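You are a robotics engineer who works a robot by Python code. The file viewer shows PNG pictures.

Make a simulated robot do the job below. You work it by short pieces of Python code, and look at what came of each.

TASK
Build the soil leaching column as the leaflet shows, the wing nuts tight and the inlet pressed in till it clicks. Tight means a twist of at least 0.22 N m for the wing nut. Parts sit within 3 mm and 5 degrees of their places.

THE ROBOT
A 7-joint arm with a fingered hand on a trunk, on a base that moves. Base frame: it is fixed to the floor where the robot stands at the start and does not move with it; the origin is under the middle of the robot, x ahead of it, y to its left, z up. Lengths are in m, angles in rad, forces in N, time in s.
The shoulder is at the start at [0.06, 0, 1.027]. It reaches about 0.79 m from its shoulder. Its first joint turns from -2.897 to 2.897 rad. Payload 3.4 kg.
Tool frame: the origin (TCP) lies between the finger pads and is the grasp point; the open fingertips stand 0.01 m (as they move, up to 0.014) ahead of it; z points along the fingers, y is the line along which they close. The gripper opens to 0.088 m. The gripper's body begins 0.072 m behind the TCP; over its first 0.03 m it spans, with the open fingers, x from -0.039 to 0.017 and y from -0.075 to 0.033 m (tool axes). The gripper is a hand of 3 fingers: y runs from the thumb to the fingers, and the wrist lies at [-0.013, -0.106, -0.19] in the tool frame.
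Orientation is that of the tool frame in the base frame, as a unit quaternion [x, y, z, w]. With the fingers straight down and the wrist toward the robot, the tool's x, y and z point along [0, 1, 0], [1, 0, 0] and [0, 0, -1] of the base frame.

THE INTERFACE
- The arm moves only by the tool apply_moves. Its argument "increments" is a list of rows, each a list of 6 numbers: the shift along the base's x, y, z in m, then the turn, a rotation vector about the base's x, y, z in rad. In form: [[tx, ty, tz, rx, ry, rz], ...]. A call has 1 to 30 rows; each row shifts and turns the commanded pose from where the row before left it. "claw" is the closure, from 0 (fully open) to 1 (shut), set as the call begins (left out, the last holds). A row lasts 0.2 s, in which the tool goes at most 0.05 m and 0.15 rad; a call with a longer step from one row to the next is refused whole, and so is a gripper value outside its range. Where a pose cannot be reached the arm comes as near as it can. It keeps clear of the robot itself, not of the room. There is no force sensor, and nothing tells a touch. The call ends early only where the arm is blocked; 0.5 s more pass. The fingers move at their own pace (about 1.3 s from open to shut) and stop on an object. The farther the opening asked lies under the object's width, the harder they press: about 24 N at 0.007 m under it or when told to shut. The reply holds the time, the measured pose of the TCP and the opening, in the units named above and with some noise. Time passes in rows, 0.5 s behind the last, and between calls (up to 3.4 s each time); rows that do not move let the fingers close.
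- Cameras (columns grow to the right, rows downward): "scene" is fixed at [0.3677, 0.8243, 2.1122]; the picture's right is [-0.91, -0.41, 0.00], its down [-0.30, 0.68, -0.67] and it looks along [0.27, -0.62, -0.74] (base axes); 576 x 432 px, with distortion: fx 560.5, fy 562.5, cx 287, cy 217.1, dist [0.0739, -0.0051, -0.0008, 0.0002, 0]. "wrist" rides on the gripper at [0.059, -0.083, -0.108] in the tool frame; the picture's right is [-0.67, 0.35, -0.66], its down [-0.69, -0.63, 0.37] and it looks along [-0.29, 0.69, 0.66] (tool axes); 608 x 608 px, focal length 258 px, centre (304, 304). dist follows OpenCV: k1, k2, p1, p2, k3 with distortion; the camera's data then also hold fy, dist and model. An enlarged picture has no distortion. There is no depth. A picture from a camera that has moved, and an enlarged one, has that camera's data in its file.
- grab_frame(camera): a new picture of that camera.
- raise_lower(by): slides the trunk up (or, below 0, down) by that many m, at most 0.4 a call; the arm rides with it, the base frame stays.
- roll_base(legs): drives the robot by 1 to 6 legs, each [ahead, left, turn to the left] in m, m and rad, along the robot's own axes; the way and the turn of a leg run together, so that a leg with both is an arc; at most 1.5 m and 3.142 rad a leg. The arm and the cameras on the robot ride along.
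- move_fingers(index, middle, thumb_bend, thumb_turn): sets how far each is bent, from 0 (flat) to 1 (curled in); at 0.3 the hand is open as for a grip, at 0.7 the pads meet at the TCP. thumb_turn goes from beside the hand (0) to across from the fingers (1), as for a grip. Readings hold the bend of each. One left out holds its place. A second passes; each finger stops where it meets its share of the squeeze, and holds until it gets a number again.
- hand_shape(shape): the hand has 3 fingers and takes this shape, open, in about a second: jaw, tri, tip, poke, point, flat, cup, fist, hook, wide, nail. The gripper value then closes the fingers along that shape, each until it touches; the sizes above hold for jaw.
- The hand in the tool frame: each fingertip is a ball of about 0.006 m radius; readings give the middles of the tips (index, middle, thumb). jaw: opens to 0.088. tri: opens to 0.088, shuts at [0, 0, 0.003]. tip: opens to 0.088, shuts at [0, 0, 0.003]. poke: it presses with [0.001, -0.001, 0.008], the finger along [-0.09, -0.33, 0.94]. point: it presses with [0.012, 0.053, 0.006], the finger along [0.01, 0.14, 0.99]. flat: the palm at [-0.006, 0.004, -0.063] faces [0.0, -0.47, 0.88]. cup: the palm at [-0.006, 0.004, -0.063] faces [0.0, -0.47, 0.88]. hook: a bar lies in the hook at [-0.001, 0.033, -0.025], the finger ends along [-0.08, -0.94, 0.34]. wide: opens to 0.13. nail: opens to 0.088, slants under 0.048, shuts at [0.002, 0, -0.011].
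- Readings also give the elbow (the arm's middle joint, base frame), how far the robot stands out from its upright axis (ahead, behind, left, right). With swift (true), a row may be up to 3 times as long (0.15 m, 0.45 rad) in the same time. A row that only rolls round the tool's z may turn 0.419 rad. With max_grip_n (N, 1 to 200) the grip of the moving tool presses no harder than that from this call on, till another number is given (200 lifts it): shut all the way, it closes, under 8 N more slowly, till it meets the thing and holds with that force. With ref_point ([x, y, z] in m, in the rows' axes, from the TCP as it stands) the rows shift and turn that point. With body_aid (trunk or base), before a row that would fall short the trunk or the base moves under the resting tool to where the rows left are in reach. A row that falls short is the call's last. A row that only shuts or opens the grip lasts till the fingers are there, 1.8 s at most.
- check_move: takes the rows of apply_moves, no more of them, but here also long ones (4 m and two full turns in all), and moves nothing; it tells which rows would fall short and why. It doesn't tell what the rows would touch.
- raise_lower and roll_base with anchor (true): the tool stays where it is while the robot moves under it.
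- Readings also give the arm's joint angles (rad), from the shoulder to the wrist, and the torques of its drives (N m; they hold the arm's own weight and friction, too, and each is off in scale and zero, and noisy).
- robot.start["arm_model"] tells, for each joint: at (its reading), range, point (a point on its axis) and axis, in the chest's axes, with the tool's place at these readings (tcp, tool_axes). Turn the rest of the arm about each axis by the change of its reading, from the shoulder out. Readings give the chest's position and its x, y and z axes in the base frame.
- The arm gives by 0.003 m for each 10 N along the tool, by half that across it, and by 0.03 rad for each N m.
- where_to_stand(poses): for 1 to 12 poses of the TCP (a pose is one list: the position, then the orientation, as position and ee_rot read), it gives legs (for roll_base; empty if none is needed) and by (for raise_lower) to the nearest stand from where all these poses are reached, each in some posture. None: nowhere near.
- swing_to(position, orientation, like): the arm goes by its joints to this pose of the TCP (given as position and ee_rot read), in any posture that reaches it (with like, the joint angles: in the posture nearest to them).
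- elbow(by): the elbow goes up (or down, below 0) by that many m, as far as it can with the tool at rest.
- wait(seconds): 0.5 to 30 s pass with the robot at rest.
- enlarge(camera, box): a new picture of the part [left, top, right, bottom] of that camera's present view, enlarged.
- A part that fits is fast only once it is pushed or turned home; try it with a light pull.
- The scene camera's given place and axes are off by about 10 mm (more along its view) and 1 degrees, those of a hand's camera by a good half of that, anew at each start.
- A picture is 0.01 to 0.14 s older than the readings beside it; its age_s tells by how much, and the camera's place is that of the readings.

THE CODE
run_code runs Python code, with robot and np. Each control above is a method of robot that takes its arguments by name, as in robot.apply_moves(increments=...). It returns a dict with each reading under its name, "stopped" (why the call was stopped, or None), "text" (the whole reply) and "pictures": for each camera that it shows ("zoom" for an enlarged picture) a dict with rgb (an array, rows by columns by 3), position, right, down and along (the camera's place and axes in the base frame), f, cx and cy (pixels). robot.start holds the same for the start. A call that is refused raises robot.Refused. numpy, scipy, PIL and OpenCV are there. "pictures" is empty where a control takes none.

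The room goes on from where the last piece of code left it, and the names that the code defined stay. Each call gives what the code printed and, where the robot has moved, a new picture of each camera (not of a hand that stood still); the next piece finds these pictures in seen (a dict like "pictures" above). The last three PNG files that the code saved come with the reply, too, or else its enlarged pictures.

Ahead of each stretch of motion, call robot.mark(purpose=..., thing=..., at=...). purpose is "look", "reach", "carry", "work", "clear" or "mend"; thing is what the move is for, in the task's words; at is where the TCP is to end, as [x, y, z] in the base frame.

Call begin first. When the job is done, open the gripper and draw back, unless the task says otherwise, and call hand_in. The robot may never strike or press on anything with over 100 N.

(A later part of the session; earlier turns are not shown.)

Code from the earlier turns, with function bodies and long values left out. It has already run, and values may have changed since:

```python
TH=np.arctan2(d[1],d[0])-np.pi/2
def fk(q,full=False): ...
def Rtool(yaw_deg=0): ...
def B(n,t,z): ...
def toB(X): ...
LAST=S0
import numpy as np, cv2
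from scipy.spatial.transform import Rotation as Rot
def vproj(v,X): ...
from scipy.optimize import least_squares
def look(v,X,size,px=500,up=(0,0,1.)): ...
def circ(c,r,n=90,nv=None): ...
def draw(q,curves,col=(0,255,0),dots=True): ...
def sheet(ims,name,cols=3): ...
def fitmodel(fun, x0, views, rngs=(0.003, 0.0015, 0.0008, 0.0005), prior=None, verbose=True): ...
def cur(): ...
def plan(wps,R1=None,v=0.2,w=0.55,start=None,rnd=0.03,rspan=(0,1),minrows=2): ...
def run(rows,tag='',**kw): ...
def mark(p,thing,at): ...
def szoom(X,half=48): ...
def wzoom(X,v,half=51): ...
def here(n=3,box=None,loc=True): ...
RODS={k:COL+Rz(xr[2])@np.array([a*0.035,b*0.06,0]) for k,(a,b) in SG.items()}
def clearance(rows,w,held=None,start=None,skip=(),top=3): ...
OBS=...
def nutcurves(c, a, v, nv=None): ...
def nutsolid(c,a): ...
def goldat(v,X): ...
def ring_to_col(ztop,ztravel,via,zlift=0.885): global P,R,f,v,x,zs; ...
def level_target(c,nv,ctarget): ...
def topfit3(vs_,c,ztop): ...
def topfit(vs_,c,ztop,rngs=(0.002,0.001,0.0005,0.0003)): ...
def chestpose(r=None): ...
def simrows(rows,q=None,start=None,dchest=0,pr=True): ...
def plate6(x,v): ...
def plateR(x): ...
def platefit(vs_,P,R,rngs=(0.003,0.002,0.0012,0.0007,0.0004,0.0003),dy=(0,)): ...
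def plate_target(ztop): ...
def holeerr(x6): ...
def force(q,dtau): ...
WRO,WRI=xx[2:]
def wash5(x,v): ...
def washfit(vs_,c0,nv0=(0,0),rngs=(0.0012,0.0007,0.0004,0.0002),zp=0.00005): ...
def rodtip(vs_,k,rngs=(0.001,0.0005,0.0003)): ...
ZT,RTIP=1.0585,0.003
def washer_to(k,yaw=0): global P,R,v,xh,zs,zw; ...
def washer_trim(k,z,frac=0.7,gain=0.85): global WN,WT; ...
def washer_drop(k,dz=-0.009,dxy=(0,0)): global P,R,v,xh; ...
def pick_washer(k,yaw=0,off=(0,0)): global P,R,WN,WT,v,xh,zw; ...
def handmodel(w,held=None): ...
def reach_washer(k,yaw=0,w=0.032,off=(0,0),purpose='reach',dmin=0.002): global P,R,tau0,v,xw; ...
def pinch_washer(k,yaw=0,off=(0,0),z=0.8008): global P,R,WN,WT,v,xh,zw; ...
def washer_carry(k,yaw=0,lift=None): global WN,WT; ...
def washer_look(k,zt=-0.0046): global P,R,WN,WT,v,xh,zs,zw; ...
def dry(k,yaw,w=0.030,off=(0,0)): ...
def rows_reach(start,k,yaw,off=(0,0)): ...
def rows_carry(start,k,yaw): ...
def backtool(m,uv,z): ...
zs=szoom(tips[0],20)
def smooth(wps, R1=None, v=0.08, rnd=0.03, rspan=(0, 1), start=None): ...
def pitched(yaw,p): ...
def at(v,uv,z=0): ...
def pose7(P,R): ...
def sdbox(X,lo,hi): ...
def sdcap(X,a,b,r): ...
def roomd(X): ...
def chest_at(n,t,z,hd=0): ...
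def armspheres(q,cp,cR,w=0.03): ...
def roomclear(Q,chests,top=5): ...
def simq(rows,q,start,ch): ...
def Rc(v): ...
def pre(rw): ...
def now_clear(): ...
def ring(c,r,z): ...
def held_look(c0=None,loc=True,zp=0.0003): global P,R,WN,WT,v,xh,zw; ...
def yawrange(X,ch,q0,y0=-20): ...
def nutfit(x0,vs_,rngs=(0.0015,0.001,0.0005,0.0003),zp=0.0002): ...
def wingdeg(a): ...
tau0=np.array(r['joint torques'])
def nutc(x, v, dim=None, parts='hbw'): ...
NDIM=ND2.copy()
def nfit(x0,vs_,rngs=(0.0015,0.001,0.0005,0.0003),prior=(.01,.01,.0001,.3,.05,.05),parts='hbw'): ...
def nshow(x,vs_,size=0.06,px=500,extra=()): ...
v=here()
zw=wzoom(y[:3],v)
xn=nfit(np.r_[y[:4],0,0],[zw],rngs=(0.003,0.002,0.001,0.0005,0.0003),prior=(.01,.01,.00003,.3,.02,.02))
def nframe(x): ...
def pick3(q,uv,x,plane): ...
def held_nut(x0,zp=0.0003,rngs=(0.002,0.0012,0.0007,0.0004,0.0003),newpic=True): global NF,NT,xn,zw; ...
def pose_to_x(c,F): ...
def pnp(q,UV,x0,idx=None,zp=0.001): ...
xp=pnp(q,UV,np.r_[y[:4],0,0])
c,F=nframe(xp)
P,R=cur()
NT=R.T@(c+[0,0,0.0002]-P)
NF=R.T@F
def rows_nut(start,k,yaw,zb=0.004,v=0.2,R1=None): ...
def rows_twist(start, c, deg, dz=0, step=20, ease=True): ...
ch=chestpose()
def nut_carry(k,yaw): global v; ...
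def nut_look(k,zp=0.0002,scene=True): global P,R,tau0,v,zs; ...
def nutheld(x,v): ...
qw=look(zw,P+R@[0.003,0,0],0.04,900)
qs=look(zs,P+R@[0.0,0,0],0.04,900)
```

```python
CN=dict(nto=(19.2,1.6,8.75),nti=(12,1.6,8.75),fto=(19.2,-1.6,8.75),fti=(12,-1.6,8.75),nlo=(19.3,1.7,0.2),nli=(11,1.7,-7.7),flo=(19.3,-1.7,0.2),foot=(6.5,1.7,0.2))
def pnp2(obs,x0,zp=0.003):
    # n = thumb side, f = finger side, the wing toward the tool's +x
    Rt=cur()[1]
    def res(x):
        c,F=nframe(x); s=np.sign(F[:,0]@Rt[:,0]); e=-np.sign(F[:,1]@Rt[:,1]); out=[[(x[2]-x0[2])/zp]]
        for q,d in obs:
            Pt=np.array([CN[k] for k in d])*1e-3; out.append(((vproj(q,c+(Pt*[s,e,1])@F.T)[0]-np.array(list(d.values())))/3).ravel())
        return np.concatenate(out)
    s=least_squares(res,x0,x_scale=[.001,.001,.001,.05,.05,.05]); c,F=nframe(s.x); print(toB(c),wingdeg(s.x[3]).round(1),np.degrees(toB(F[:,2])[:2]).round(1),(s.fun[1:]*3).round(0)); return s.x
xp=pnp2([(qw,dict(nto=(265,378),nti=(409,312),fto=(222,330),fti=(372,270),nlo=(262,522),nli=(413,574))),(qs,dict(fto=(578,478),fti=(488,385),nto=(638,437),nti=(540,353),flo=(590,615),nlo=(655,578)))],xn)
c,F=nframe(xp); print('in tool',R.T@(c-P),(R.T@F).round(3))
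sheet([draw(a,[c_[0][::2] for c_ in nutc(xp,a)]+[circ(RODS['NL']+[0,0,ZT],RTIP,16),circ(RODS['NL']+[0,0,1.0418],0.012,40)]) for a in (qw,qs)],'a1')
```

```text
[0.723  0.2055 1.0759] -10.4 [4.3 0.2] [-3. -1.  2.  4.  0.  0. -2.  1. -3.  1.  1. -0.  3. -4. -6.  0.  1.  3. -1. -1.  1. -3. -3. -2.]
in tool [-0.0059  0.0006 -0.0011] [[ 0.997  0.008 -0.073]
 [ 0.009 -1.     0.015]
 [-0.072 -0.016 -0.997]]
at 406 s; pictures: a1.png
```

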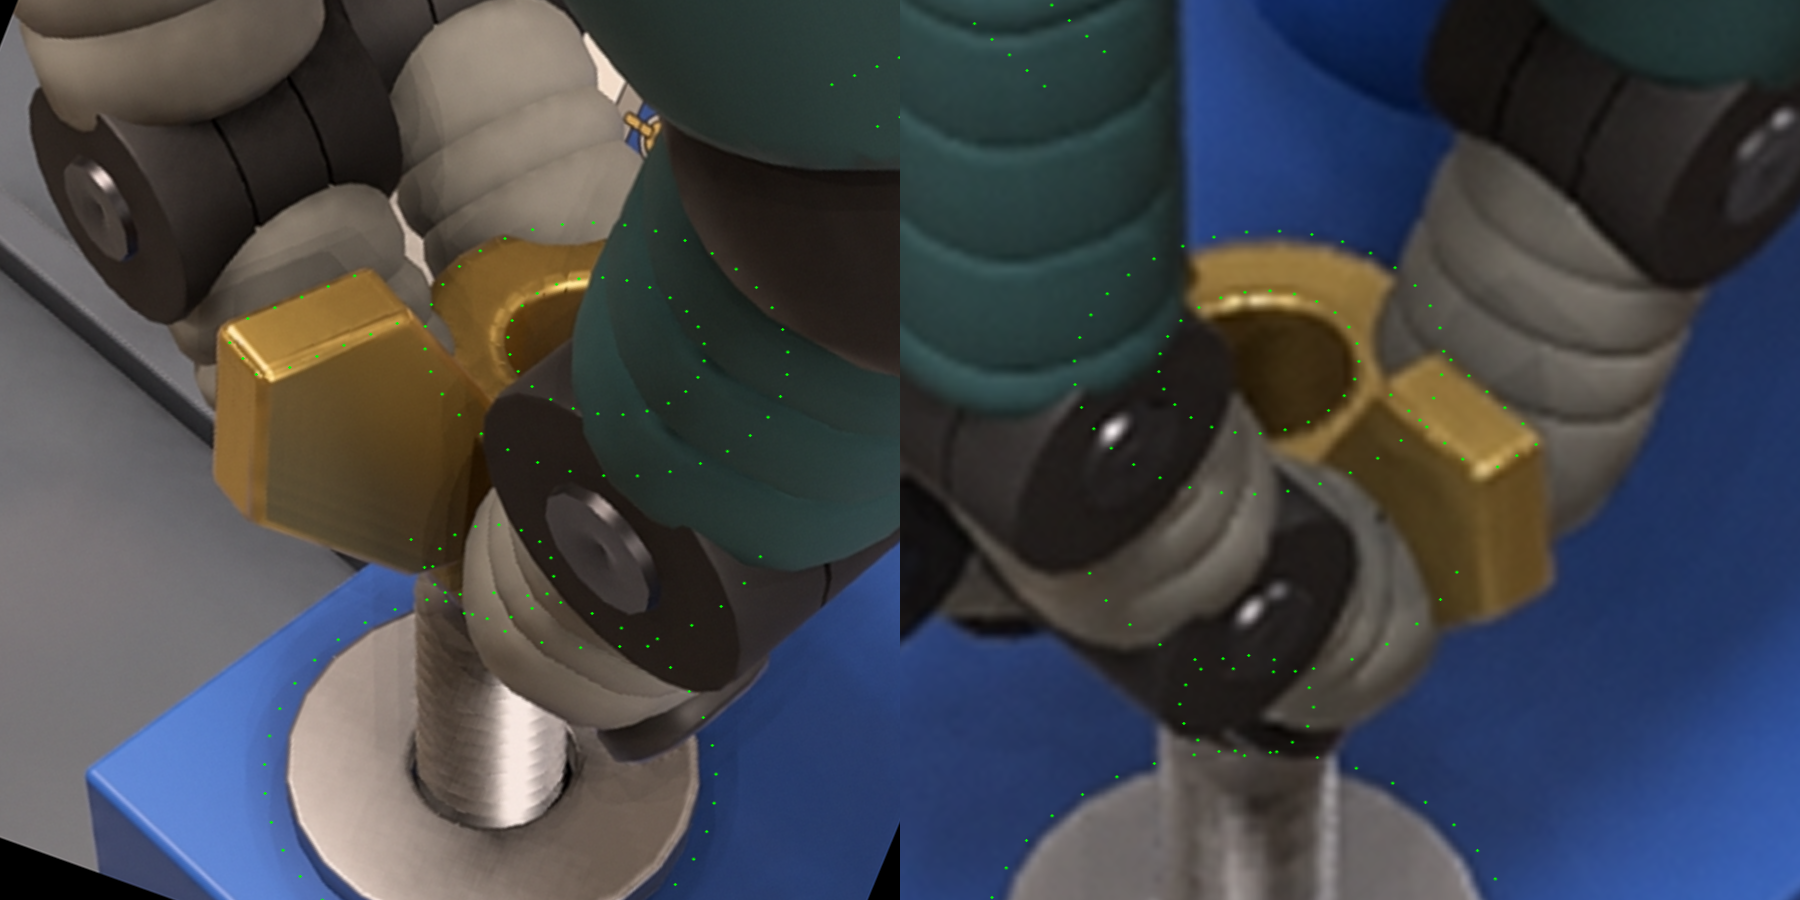

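```python
NT=R.T@(c-P); NF=R.T@F
def nut_trim(k,zb,frac=1.0):
    P,R=cur(); c=P+R@NT; nv=(R@NF)[:,2]; b=c-0.0105*nv
    P1,R1=level_target(b,np.r_[nv[:2]*frac+1e-9,nv[2]],RODS[k]+[0,0,ZT+zb])
    return run(np.r_[plan([P1],R1,v=0.02,w=0.25),np.zeros((1,6))],'trim')
r=nut_trim('NL',0.002)
def nut_look(k,zp=0.001,scene=True,rngs=(0.0008,0.0005,0.0003,0.0002)):
    global v,P,R,zs,zw,xn,NT,NF,qw,qs
    v=here(); P,R=cur(); print(LAST['fingertips']); x0=pose_to_x(P+R@NT,R@NF)
    zw=wzoom(x0[:3]+R@[0.004,0,0],v,45); zw['Rt']=R; zs=szoom(x0[:3],30)
    xn=fitmodel(nutheld,x0,[zw],rngs=rngs,prior=[.01,.01,0.00002,.3,.1,.1]); c,F=nframe(xn); b=c-0.0105*F[:,2]
    print('nut top',toB(c),'wing',wingdeg(xn[3]).round(1),'tilt deg',np.degrees(toB(F[:,2])[:2]).round(1),'in tool mm',(R.T@(c-P)*1000).round(2),'was',(NT*1000).round(2))
    print('bottom err mm',(toB(b-RODS[k])[:2]*1000).round(2),'above tip',round((b[2]-ZT)*1000,2))
    qw=look(zw,P+R@[0.003,0,0],0.04,800); qs=look(zs,P,0.04,800); ex=[circ(RODS[k]+[0,0,1.0418],WRO,40)]
    sheet([draw(qw,[c_[0][::2] for c_ in nutheld(xn,zw)]+ex),draw(qs,[c_[0][::3] for c_ in nutc(xn,zs)]+ex)],'a1')
nut_look('NL'); tau0=np.array(LAST['joint torques'])
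```

```text
trim stop: None t 407.3 TCPb [0.7135 0.2093 1.0688] rot(deg) [-2.59 -3.35 80.05] w 0.0088 q [-0.407, 0.412, -1.114, 1.758, 0.937, 1.614, -2.339]
loc: lms 15 edge pts 93 med 0.25 dev mm [0.7312 0.1058 0.3827] mrad [0.3026 0.3619 0.5917]
vision TCPb [0.7135 0.2099 1.0678] rot [-2.68 -3.5  79.99] reading-vision mm [ 0.0287 -0.6298  1.0404]
torques [-0.35, -8.63, -1.64, -5.0, 0.28, 0.11, 0.06] chest [0.3007 0.3029 1.1008]
[[0.0048, 0.0052, 0.0018], [-0.0101, 0.0105, 0.0029], [0.0, -0.0097, 0.0009]]
  fit n 126 inl 0.81 med mm 0.071
nut top [0.7189 0.2097 1.0693] wing -10.6 tilt deg [1.6 1.1] in tool mm [-5.48  0.68 -1.11] was [-5.88  0.57 -1.09]
bottom err mm [-1.44 -0.16] above tip 0.26
at 407 s; pictures: scene, wrist, a1.png
```

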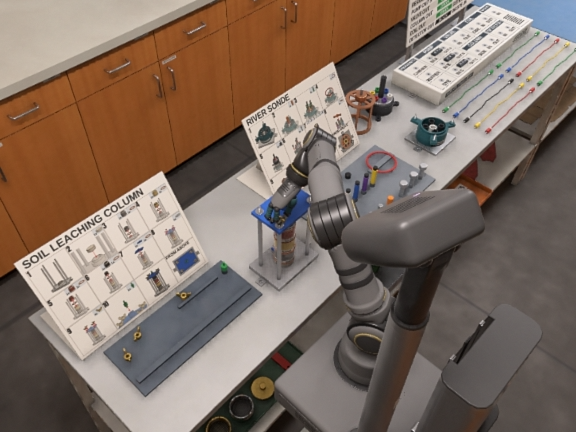

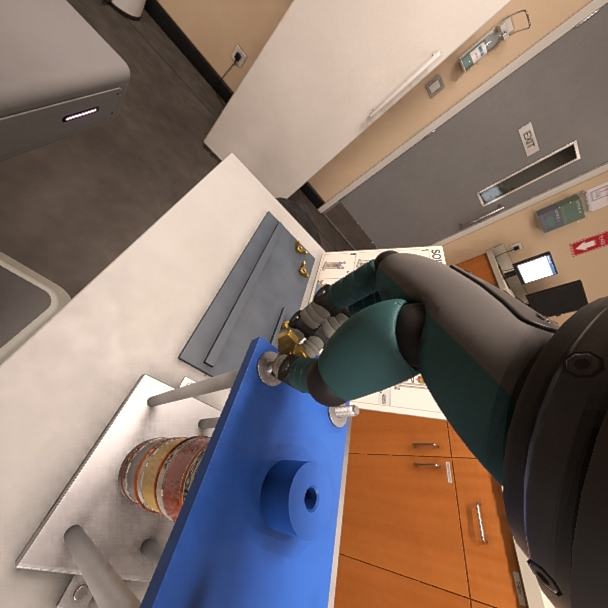

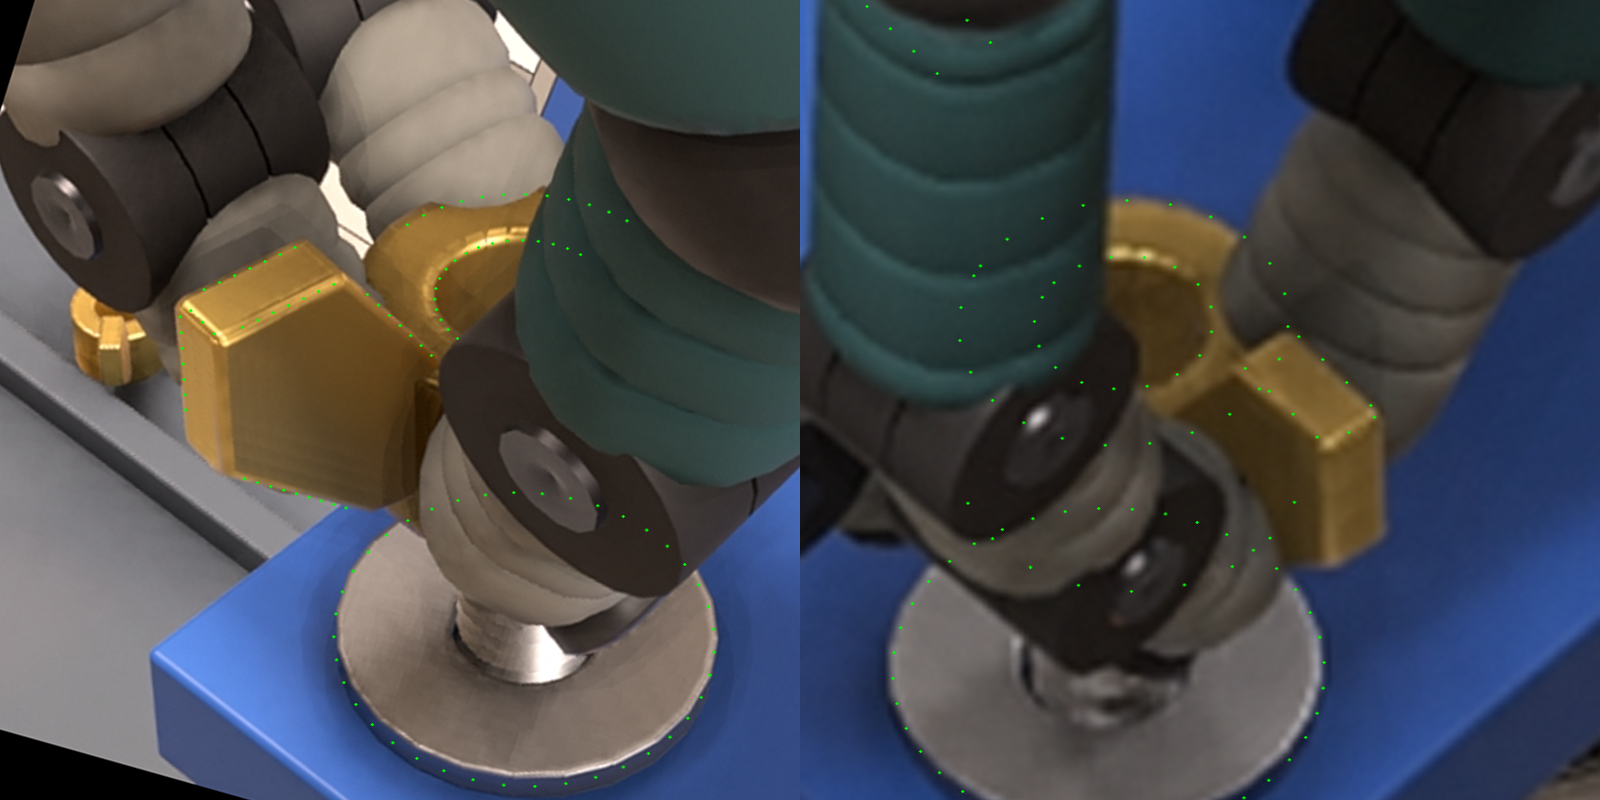

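```python
def torq(n=6):
    out=[]
    for i in range(n):
        g=robot.grab_frame(camera='wrist')
        if 'joint torques' in g: out.append(g['joint torques'])
    return np.array(out)
T=torq(3); print(T)
r=run([np.r_[B(0.0011,0,0),0,0,0],[0,0,-0.001,0,0,0],[0,0,-0.001,0,0,0],[0,0,-0.001,0,0,0],[0]*6],'onto tip'); print('F',force(r['joint angles'],np.array(r['joint torques'])-tau0))
nut_look('NL')
```

```text
[]
onto tip stop: None t 408.4 TCPb [0.7146 0.2104 1.0641] rot(deg) [-2.59 -3.35 80.05] w 0.0069 q [-0.398, 0.422, -1.105, 1.754, 0.944, 1.613, -2.344]
F [-0.478   0.2967  0.8055]
loc: lms 19 edge pts 97 med 0.27 dev mm [ 1.2688 -0.5098 -0.8886] mrad [-0.3417  0.0347  0.2516]
vision TCPb [0.7152 0.2099 1.0651] rot [-2.64 -3.47 80.01] reading-vision mm [-0.6067  0.491  -1.037 ]
torques [0.68, -7.9, -1.63, -5.32, 0.36, 0.1, -0.01] chest [0.3006 0.3028 1.1008]
[[0.0048, 0.0052, 0.0018], [-0.0101, 0.0105, 0.0029], [-0.0002, -0.0084, 0.0017]]
  fit n 126 inl 0.78 med mm 0.053
nut top [0.7205 0.2092 1.0666] wing -12.0 tilt deg [0.1 1.5] in tool mm [-5.45  0.3  -1.12] was [-5.88  0.57 -1.09]
bottom err mm [ 0.41 -0.66] above tip -2.37
at 408 s; pictures: scene, wrist, a1.png
```

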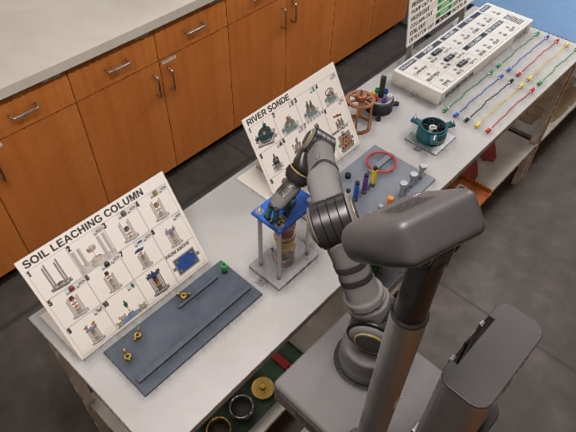

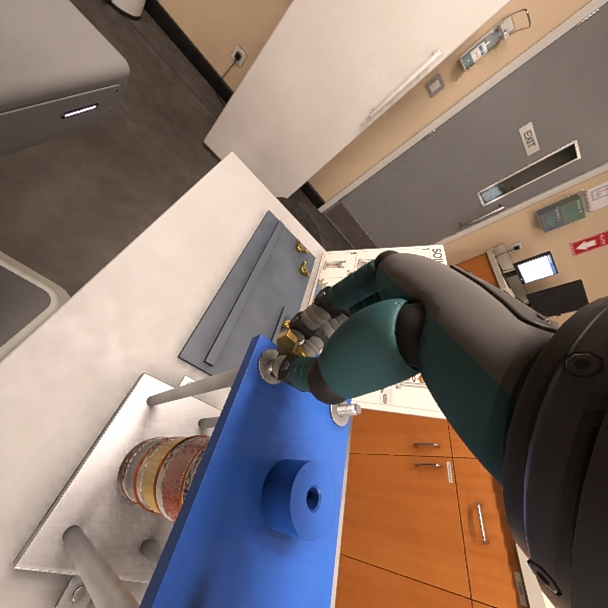

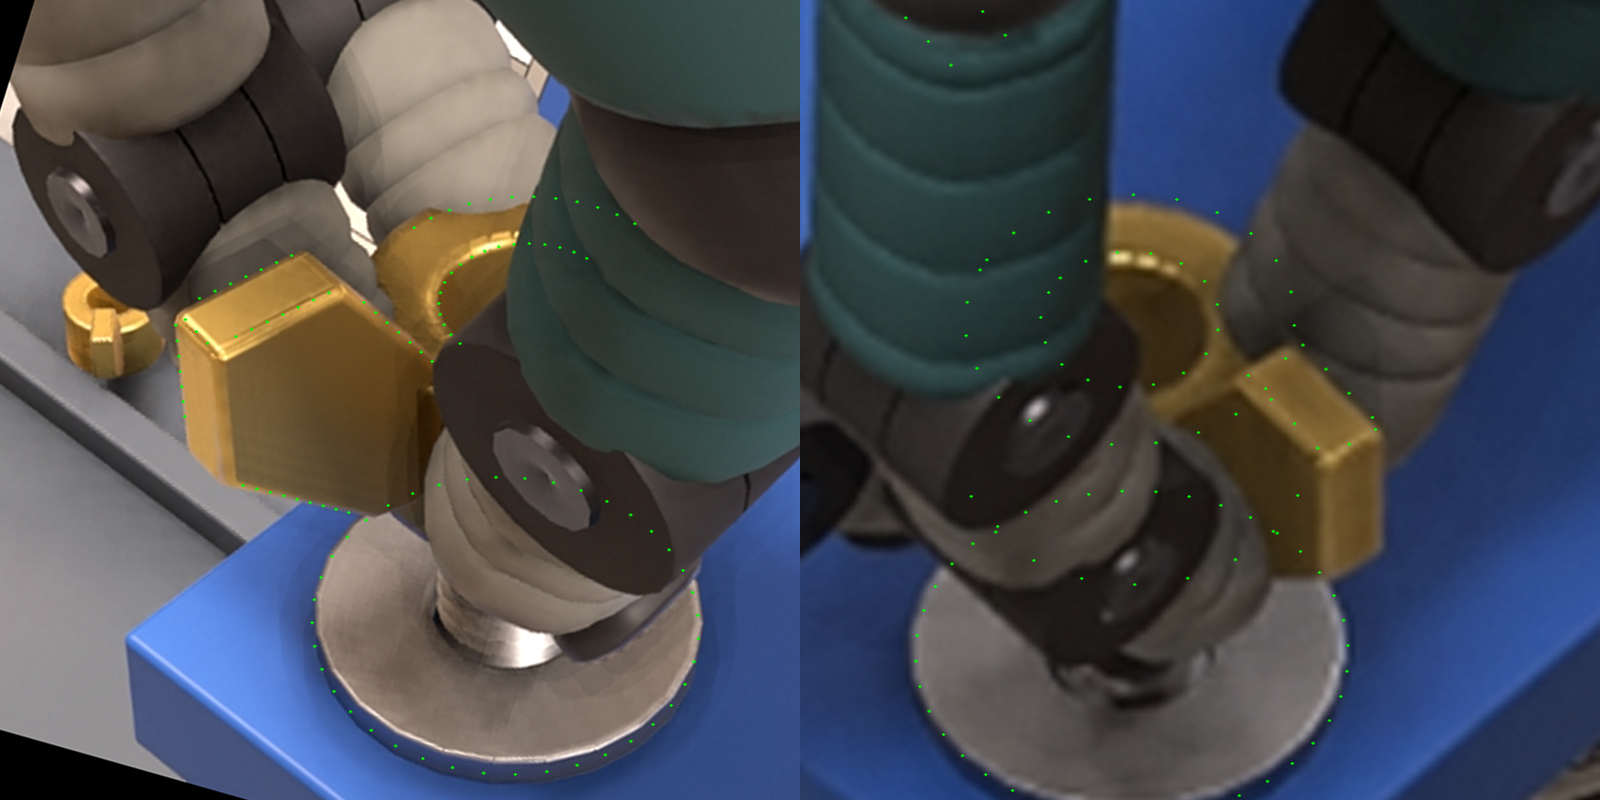

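```python
tau0=np.array(LAST['joint torques'])
r=run([[0,0,-0.0015,0,0,0]]*3+[[0]*6],'down rod'); print('F',force(r['joint angles'],np.array(r['joint torques'])-tau0))
NT=np.array([-0.00545,0.0003,-0.0009]); nut_look('NL')
```

```text
down rod stop: None t 409.5 TCPb [0.7148 0.2092 1.06  ] rot(deg) [-2.59 -3.35 80.05] w 0.007 q [-0.393, 0.428, -1.098, 1.763, 0.949, 1.604, -2.354]
F [-0.1647 -0.077  -0.4419]
loc: lms 20 edge pts 94 med 0.25 dev mm [0.4106 0.5381 0.0265] mrad [ 0.6991 -0.7742  0.2008]
vision TCPb [0.7152 0.2097 1.0605] rot [-2.64 -3.47 80.01] reading-vision mm [-0.3174 -0.5196 -0.478 ]
torques [0.13, -8.19, -1.68, -5.33, 0.4, 0.07, 0.0] chest [0.3005 0.3028 1.1008]
[[0.0048, 0.0052, 0.0018], [-0.0107, 0.0098, 0.0028], [-0.0002, -0.0084, 0.0017]]
  fit n 127 inl 0.8 med mm 0.046
nut top [0.7209 0.2095 1.0618] wing -9.2 tilt deg [0.2 4.7] in tool mm [-5.8   0.77 -0.87] was [-5.45  0.3  -0.9 ]
bottom err mm [ 0.82 -1.01] above tip -7.21
at 410 s; pictures: scene, wrist, a1.png
```

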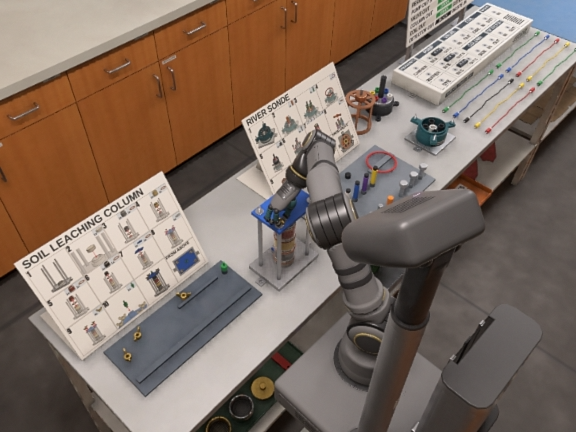

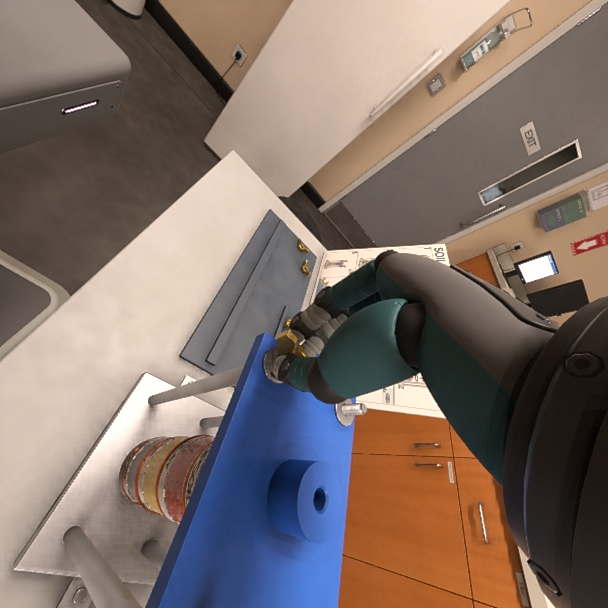

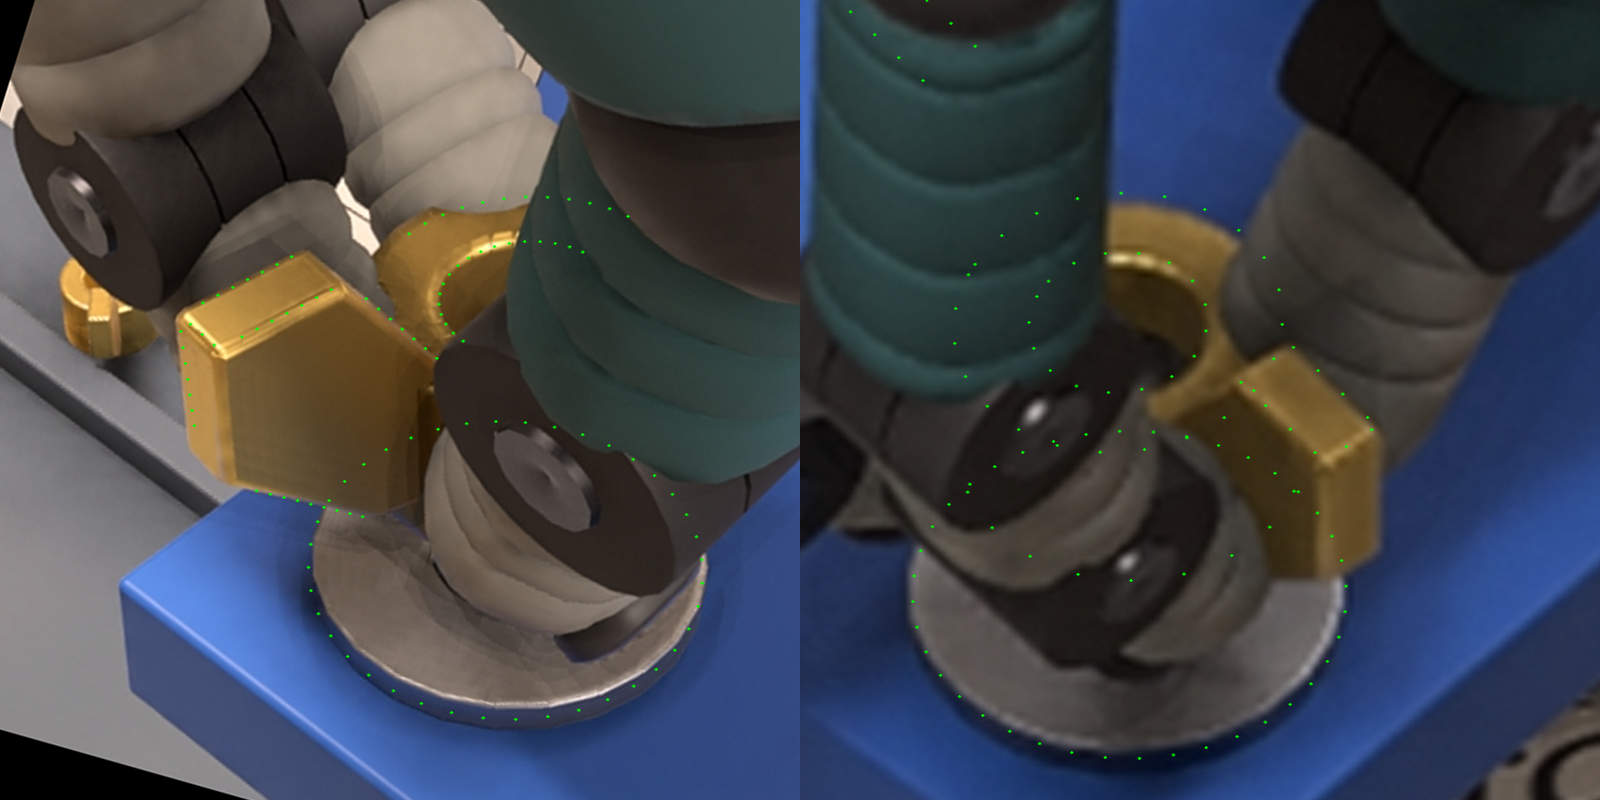

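```python
r=run([np.r_[B(-0.0003,0.0002,-0.0015),0,0,0]]+[[0,0,-0.0015,0,0,0]]*2+[[0]*6],'down rod'); print('F',force(r['joint angles'],np.array(r['joint torques'])-tau0))
nut_look('NL')
```

```text
down rod stop: None t 410.5 TCPb [0.7131 0.2109 1.056 ] rot(deg) [-2.59 -3.35 80.05] w 0.0069 q [-0.393, 0.429, -1.096, 1.773, 0.951, 1.597, -2.363]
F [-0.8007  0.8386  0.1719]
loc: lms 21 edge pts 100 med 0.28 dev mm [ 0.9686 -0.7955  0.2325] mrad [2.0078 1.0456 0.9065]
vision TCPb [0.714  0.2101 1.0568] rot [-2.64 -3.48 80.02] reading-vision mm [-0.9035  0.7464 -0.7818]
torques [0.77, -7.98, -1.85, -5.42, 0.4, -0.18, -0.04] chest [0.3003 0.303  1.1008]
[[0.0048, 0.0052, 0.0018], [-0.013, 0.0075, 0.0023], [0.0002, -0.0104, 0.002]]
  fit n 126 inl 0.86 med mm 0.065
nut top [0.7198 0.2091 1.0581] wing -16.3 tilt deg [-3.  -2.8] in tool mm [-5.88 -0.   -0.87] was [-5.45  0.3  -0.9 ]
bottom err mm [ 0.23 -0.02] above tip -10.92
at 411 s; pictures: scene, wrist, a1.png
```

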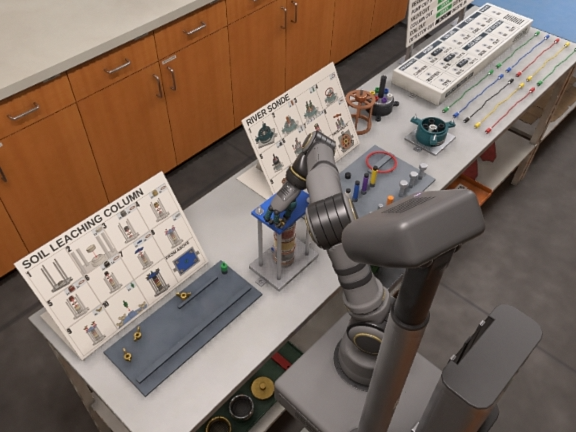

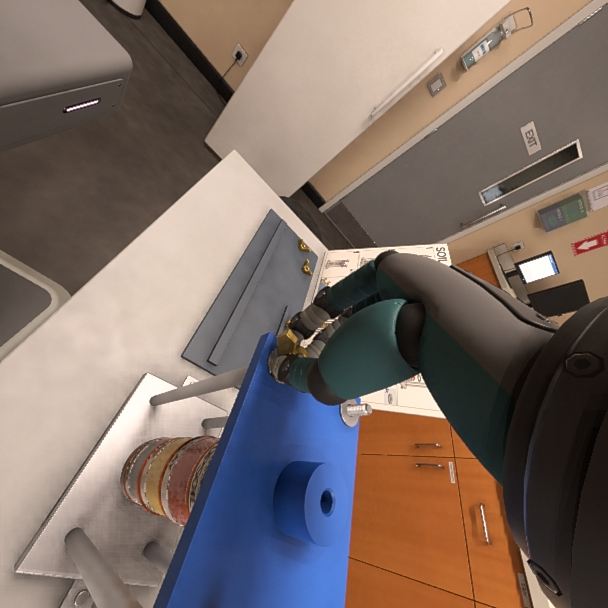

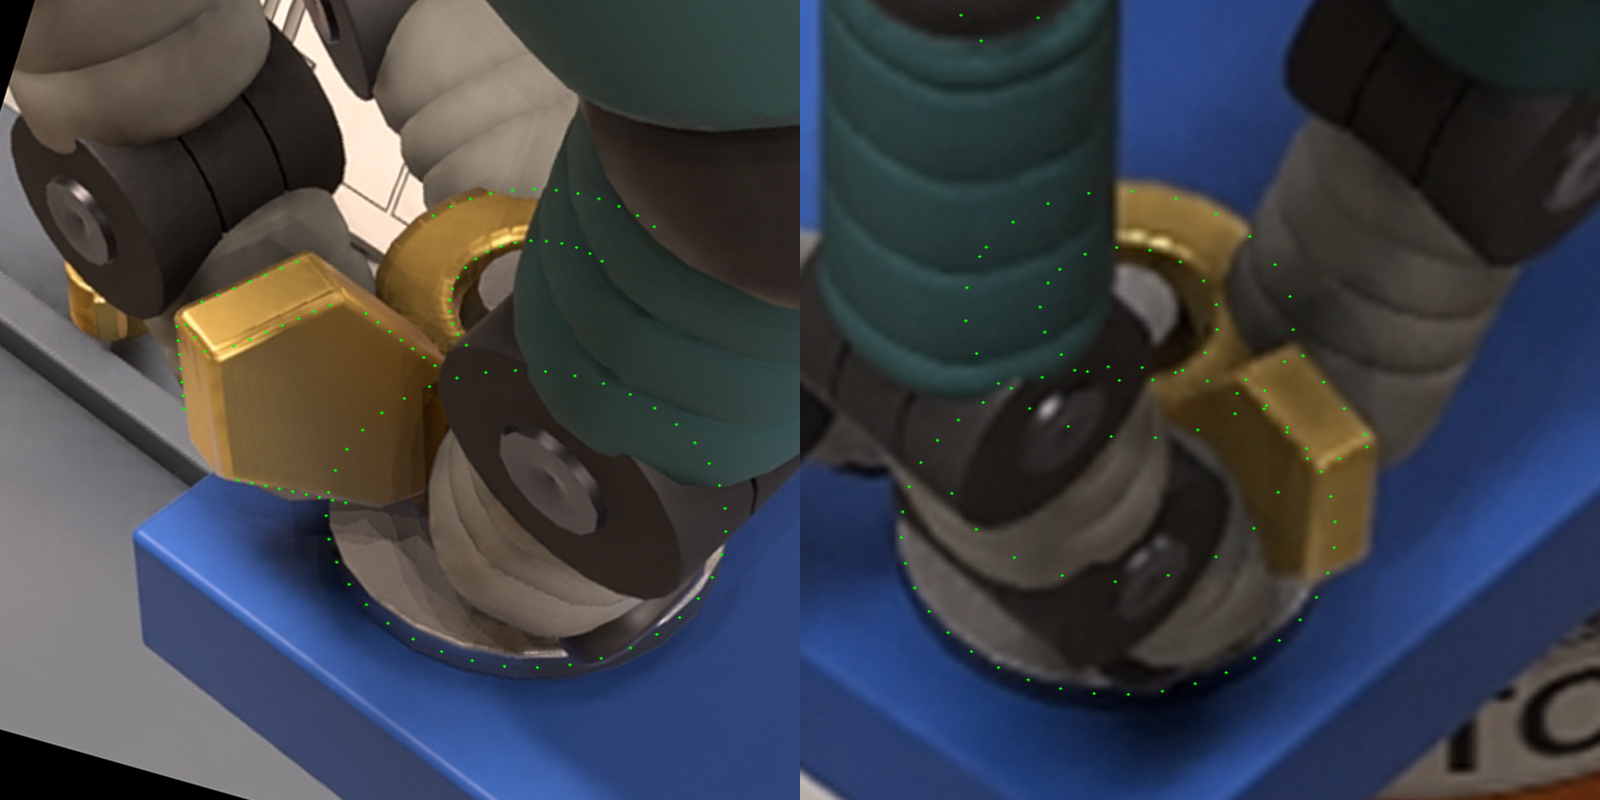

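```python
r=run([[0,0,-0.00125,0,0,0]]*2+[[0]*6],'down rod'); print('F',force(r['joint angles'],np.array(r['joint torques'])-tau0))
c,F=nframe(xn); NT=R.T@(c-P); NF=R.T@F; nut_look('NL')
```

```text
down rod stop: None t 411.2 TCPb [0.7132 0.2112 1.0546] rot(deg) [-2.49 -3.42 79.83] w 0.007 q [-0.391, 0.433, -1.093, 1.777, 0.953, 1.592, -2.367]
F [-1.6735  0.295   2.9866]
loc: lms 21 edge pts 99 med 0.27 dev mm [ 0.9832 -1.8059  0.0049] mrad [-0.0006 -0.5885 -0.7248]
vision TCPb [0.714  0.2104 1.0549] rot [-2.66 -3.46 79.98] reading-vision mm [-0.7591  0.8404 -0.3344]
torques [0.27, -7.18, -1.45, -4.89, 0.43, -0.42, -0.1] chest [0.2999 0.3048 1.101 ]
[[0.0043, 0.005, 0.0018], [-0.0121, 0.0088, 0.0017], [0.0002, -0.0104, 0.002]]
  fit n 114 inl 0.74 med mm 0.039
nut top [0.7202 0.2098 1.0562] wing -13.4 tilt deg [0.2 0.7] in tool mm [-6.28  0.56 -0.84] was [-5.88 -0.   -0.87]
bottom err mm [0.11 0.09] above tip -12.79
at 411 s; pictures: scene, wrist, a1.png
```

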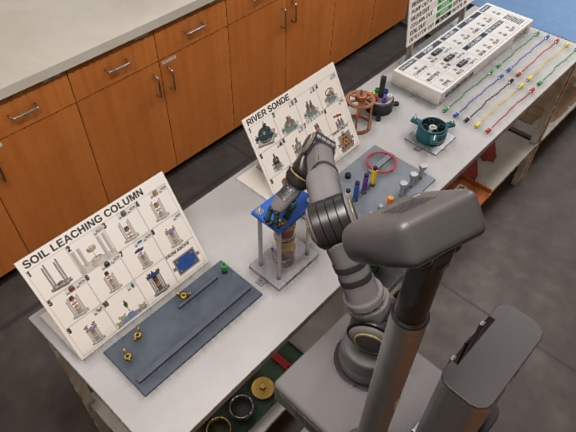

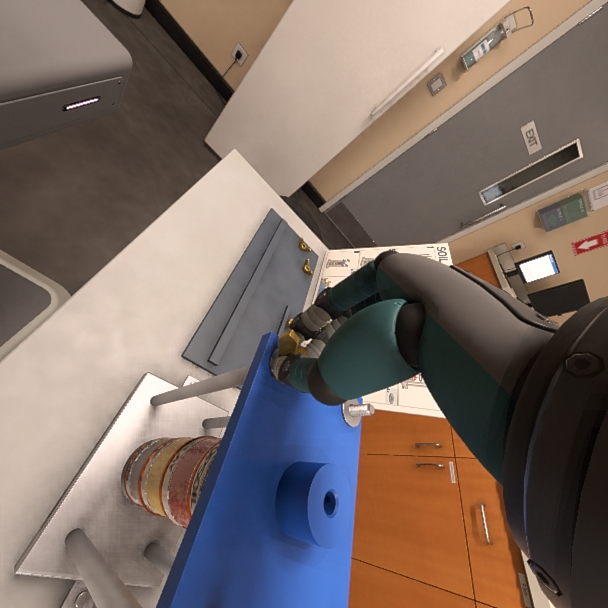

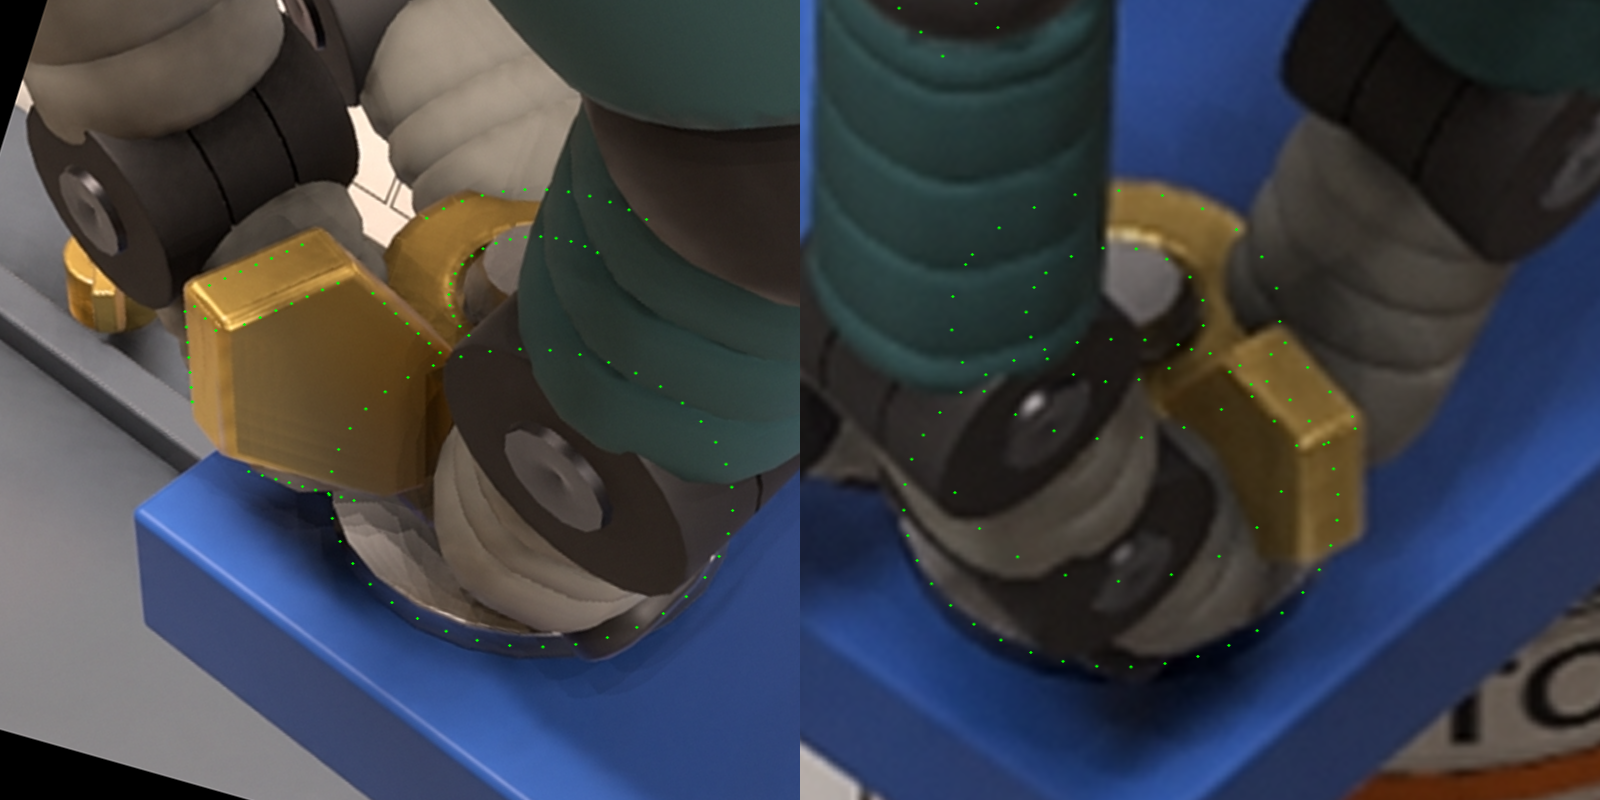

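```python
V_start=(v,zs,np.array(LAST['joint torques']))
P,R=cur(); cax=np.r_[RODS['NL'][:2],1.056]
tw=rows_twist((P,R),cax,-210,dz=-0.0008,step=8.4); print(len(tw),np.abs(tw[:,5]).max()); Q,st,e=simq(tw,np.array(LAST['joint angles']),(P,R),chestpose()); print(Q[::5].round(2),Q[-1].round(2),e); clearance(tw,0.008,skip=('NL',)); ck=robot.check_move(increments=tw.tolist())['text'].split('\n')[0]; print(ck)
def wrench(r,tau_ref):
    q=np.array(r['joint angles']); cp,cR=chestpose(); c,Rf,pts,axs=fk(q,True); return q
if ck.startswith('every'):
    mark('work','wing nut',st[0]); r=run(np.r_[tw,np.zeros((1,6))],'twist'); nut_look('NL')
```

```text
26 0.1466076571675237
[[-0.42  0.4  -1.12  1.82  0.96  1.54 -2.32]
 [-0.77 -0.2  -1.17  2.15  0.53  0.74 -1.41]
 [-0.08 -0.24 -0.31  2.3  -0.14  0.41 -0.03]
 [ 0.24 -0.11  0.23  2.18 -0.74  0.78  1.29]
 [ 0.2   0.18  0.29  1.87 -0.73  1.33  1.91]
 [ 0.18  0.41  0.22  1.55 -0.53  1.7   2.34]] [ 0.18  0.41  0.22  1.55 -0.53  1.7   2.34] 4.1018771916244817e-16
clear: [('pl2', 2, 'thumb', 25), ('pl1', 8, 'index', 25), ('pl5', 8, 'index', 16)] rows 26
every row is in reach
twist stop: None t 416.9 TCPb [0.7242 0.206  1.0546] rot(deg) [  -3.5     3.96 -129.74] w 0.0077 q [0.166, 0.415, 0.199, 1.545, -0.531, 1.702, 2.328]
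loc: lms 0 edge pts 77 med 0.23 dev mm [ 1.0927  0.3003 -0.0422] mrad [-0.1294 -0.8251 -0.5495]
vision TCPb [0.726  0.2058 1.0529] rot [  -3.49    4.13 -129.79] reading-vision mm [-1.8682  0.24    1.7335]
torques [-0.48, -9.88, 0.24, -5.52, 0.19, -0.1, 0.07] chest [0.2992 0.303  1.1003]
[[0.0043, 0.005, 0.0018], [-0.0109, 0.0101, 0.0026], [-0.0006, -0.009, 0.0022]]
  fit n 82 inl 0.73 med mm 0.084
nut top [0.7221 0.2098 1.0542] wing -52.9 tilt deg [4.6 3.6] in tool mm [-5.63 -0.54 -0.9 ] was [-5.88 -0.   -0.87]
bottom err mm [ 1.23 -0.49] above tip -14.78
at 417 s; pictures: scene, wrist, a1.png
```

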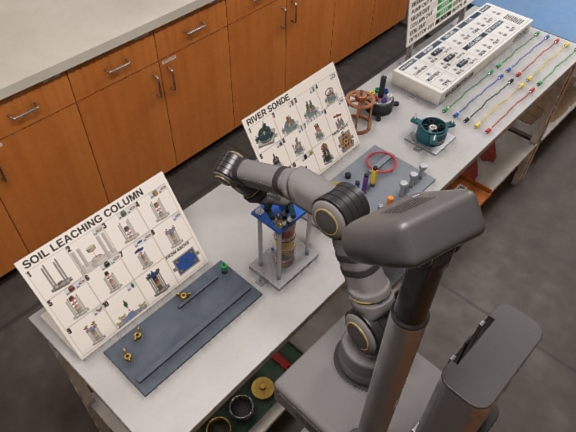

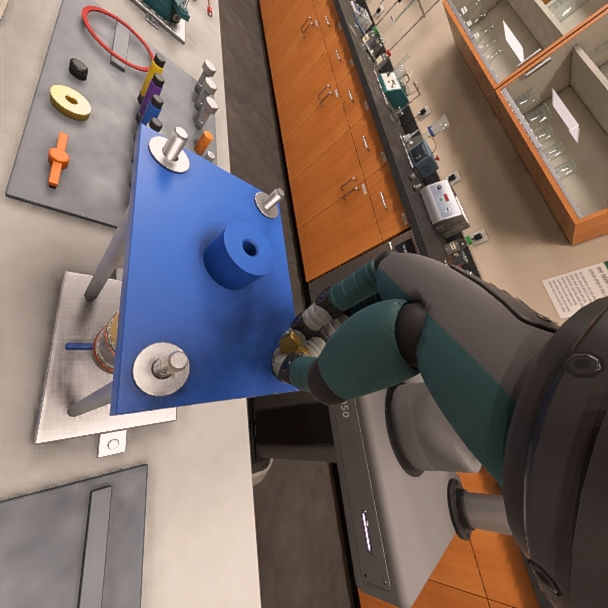

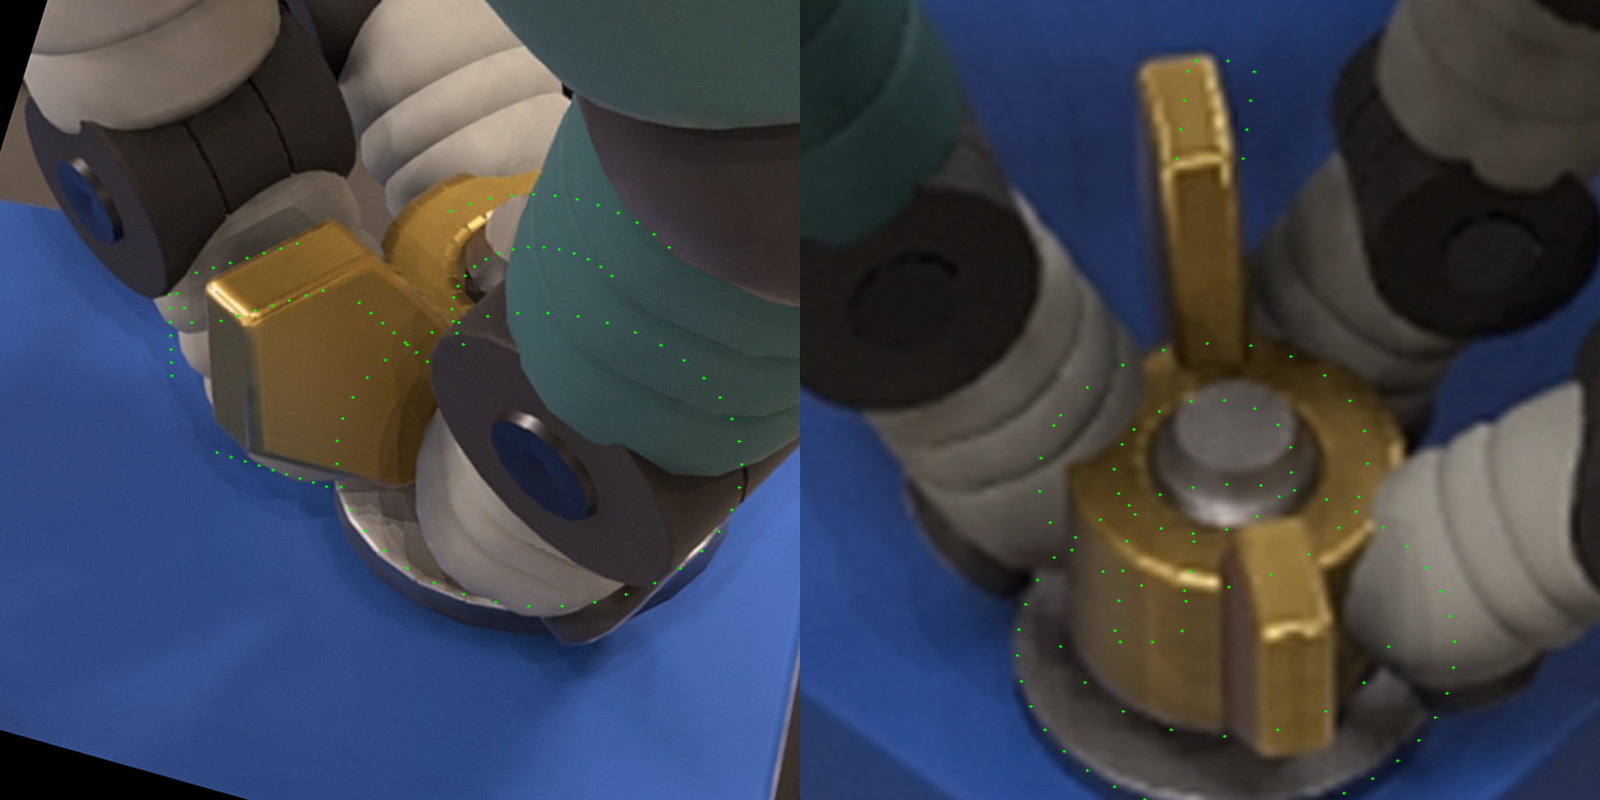

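```python
def nutside(x,v):
    # all wing outlines + hub top, for a nut on a rod
    c,F=nframe(x); out=nutc(x,v)
    def seg(A,Bq,n=8):
        t=np.linspace(0.15,0.85,n)[:,None]; return (A*(1-t)+Bq*t,np.tile((Bq-A)/np.linalg.norm(Bq-A),(n,1)),{})
    for s in (1,-1):
        out.append(seg(c+F@[s*0.012,0.0016,0.0088],c+F@[s*0.012,-0.0016,0.0088],5))
    return out
def on_rod(k,vs_,z0,deg0,rngs=(0.001,0.0006,0.0004,0.0003),show=True,size=0.05,sxy=0.00002):
    x=fitmodel(lambda y,v:nutside(np.r_[y,0,0],v),np.r_[RODS[k][:2],z0,np.radians(deg0)+TH],vs_,rngs=rngs,prior=[sxy,sxy,0.002,0.3]); x=np.r_[x,0,0]
    print(k,'top z %.4f wing %.1f'%(x[2],wingdeg(x[3])),'xy mm',(toB(x[:3]-RODS[k])[:2]*1000).round(2))
    ims=[draw(look(a,x[:3],size,600),[c_[0][::2] for c_ in nutside(x,a)]+[circ(RODS[k]+[0,0,ZT],RTIP,16)]) for a in vs_]
    return x,ims
x1,im1=on_rod('NL',[zs],1.0555,-42); x0,im0=on_rod('NL',[V_start[1]],1.057,-11)
sheet(im0+im1,'a1')
```

```text
fit n 197 inl 0.58 med mm 0.115
NL top z 1.0560 wing -38.5 xy mm [0.07 0.02]
  fit n 129 inl 0.47 med mm 0.159
NL top z 1.0568 wing -14.2 xy mm [-0.  0.]
at 417 s; pictures: a1.png
```

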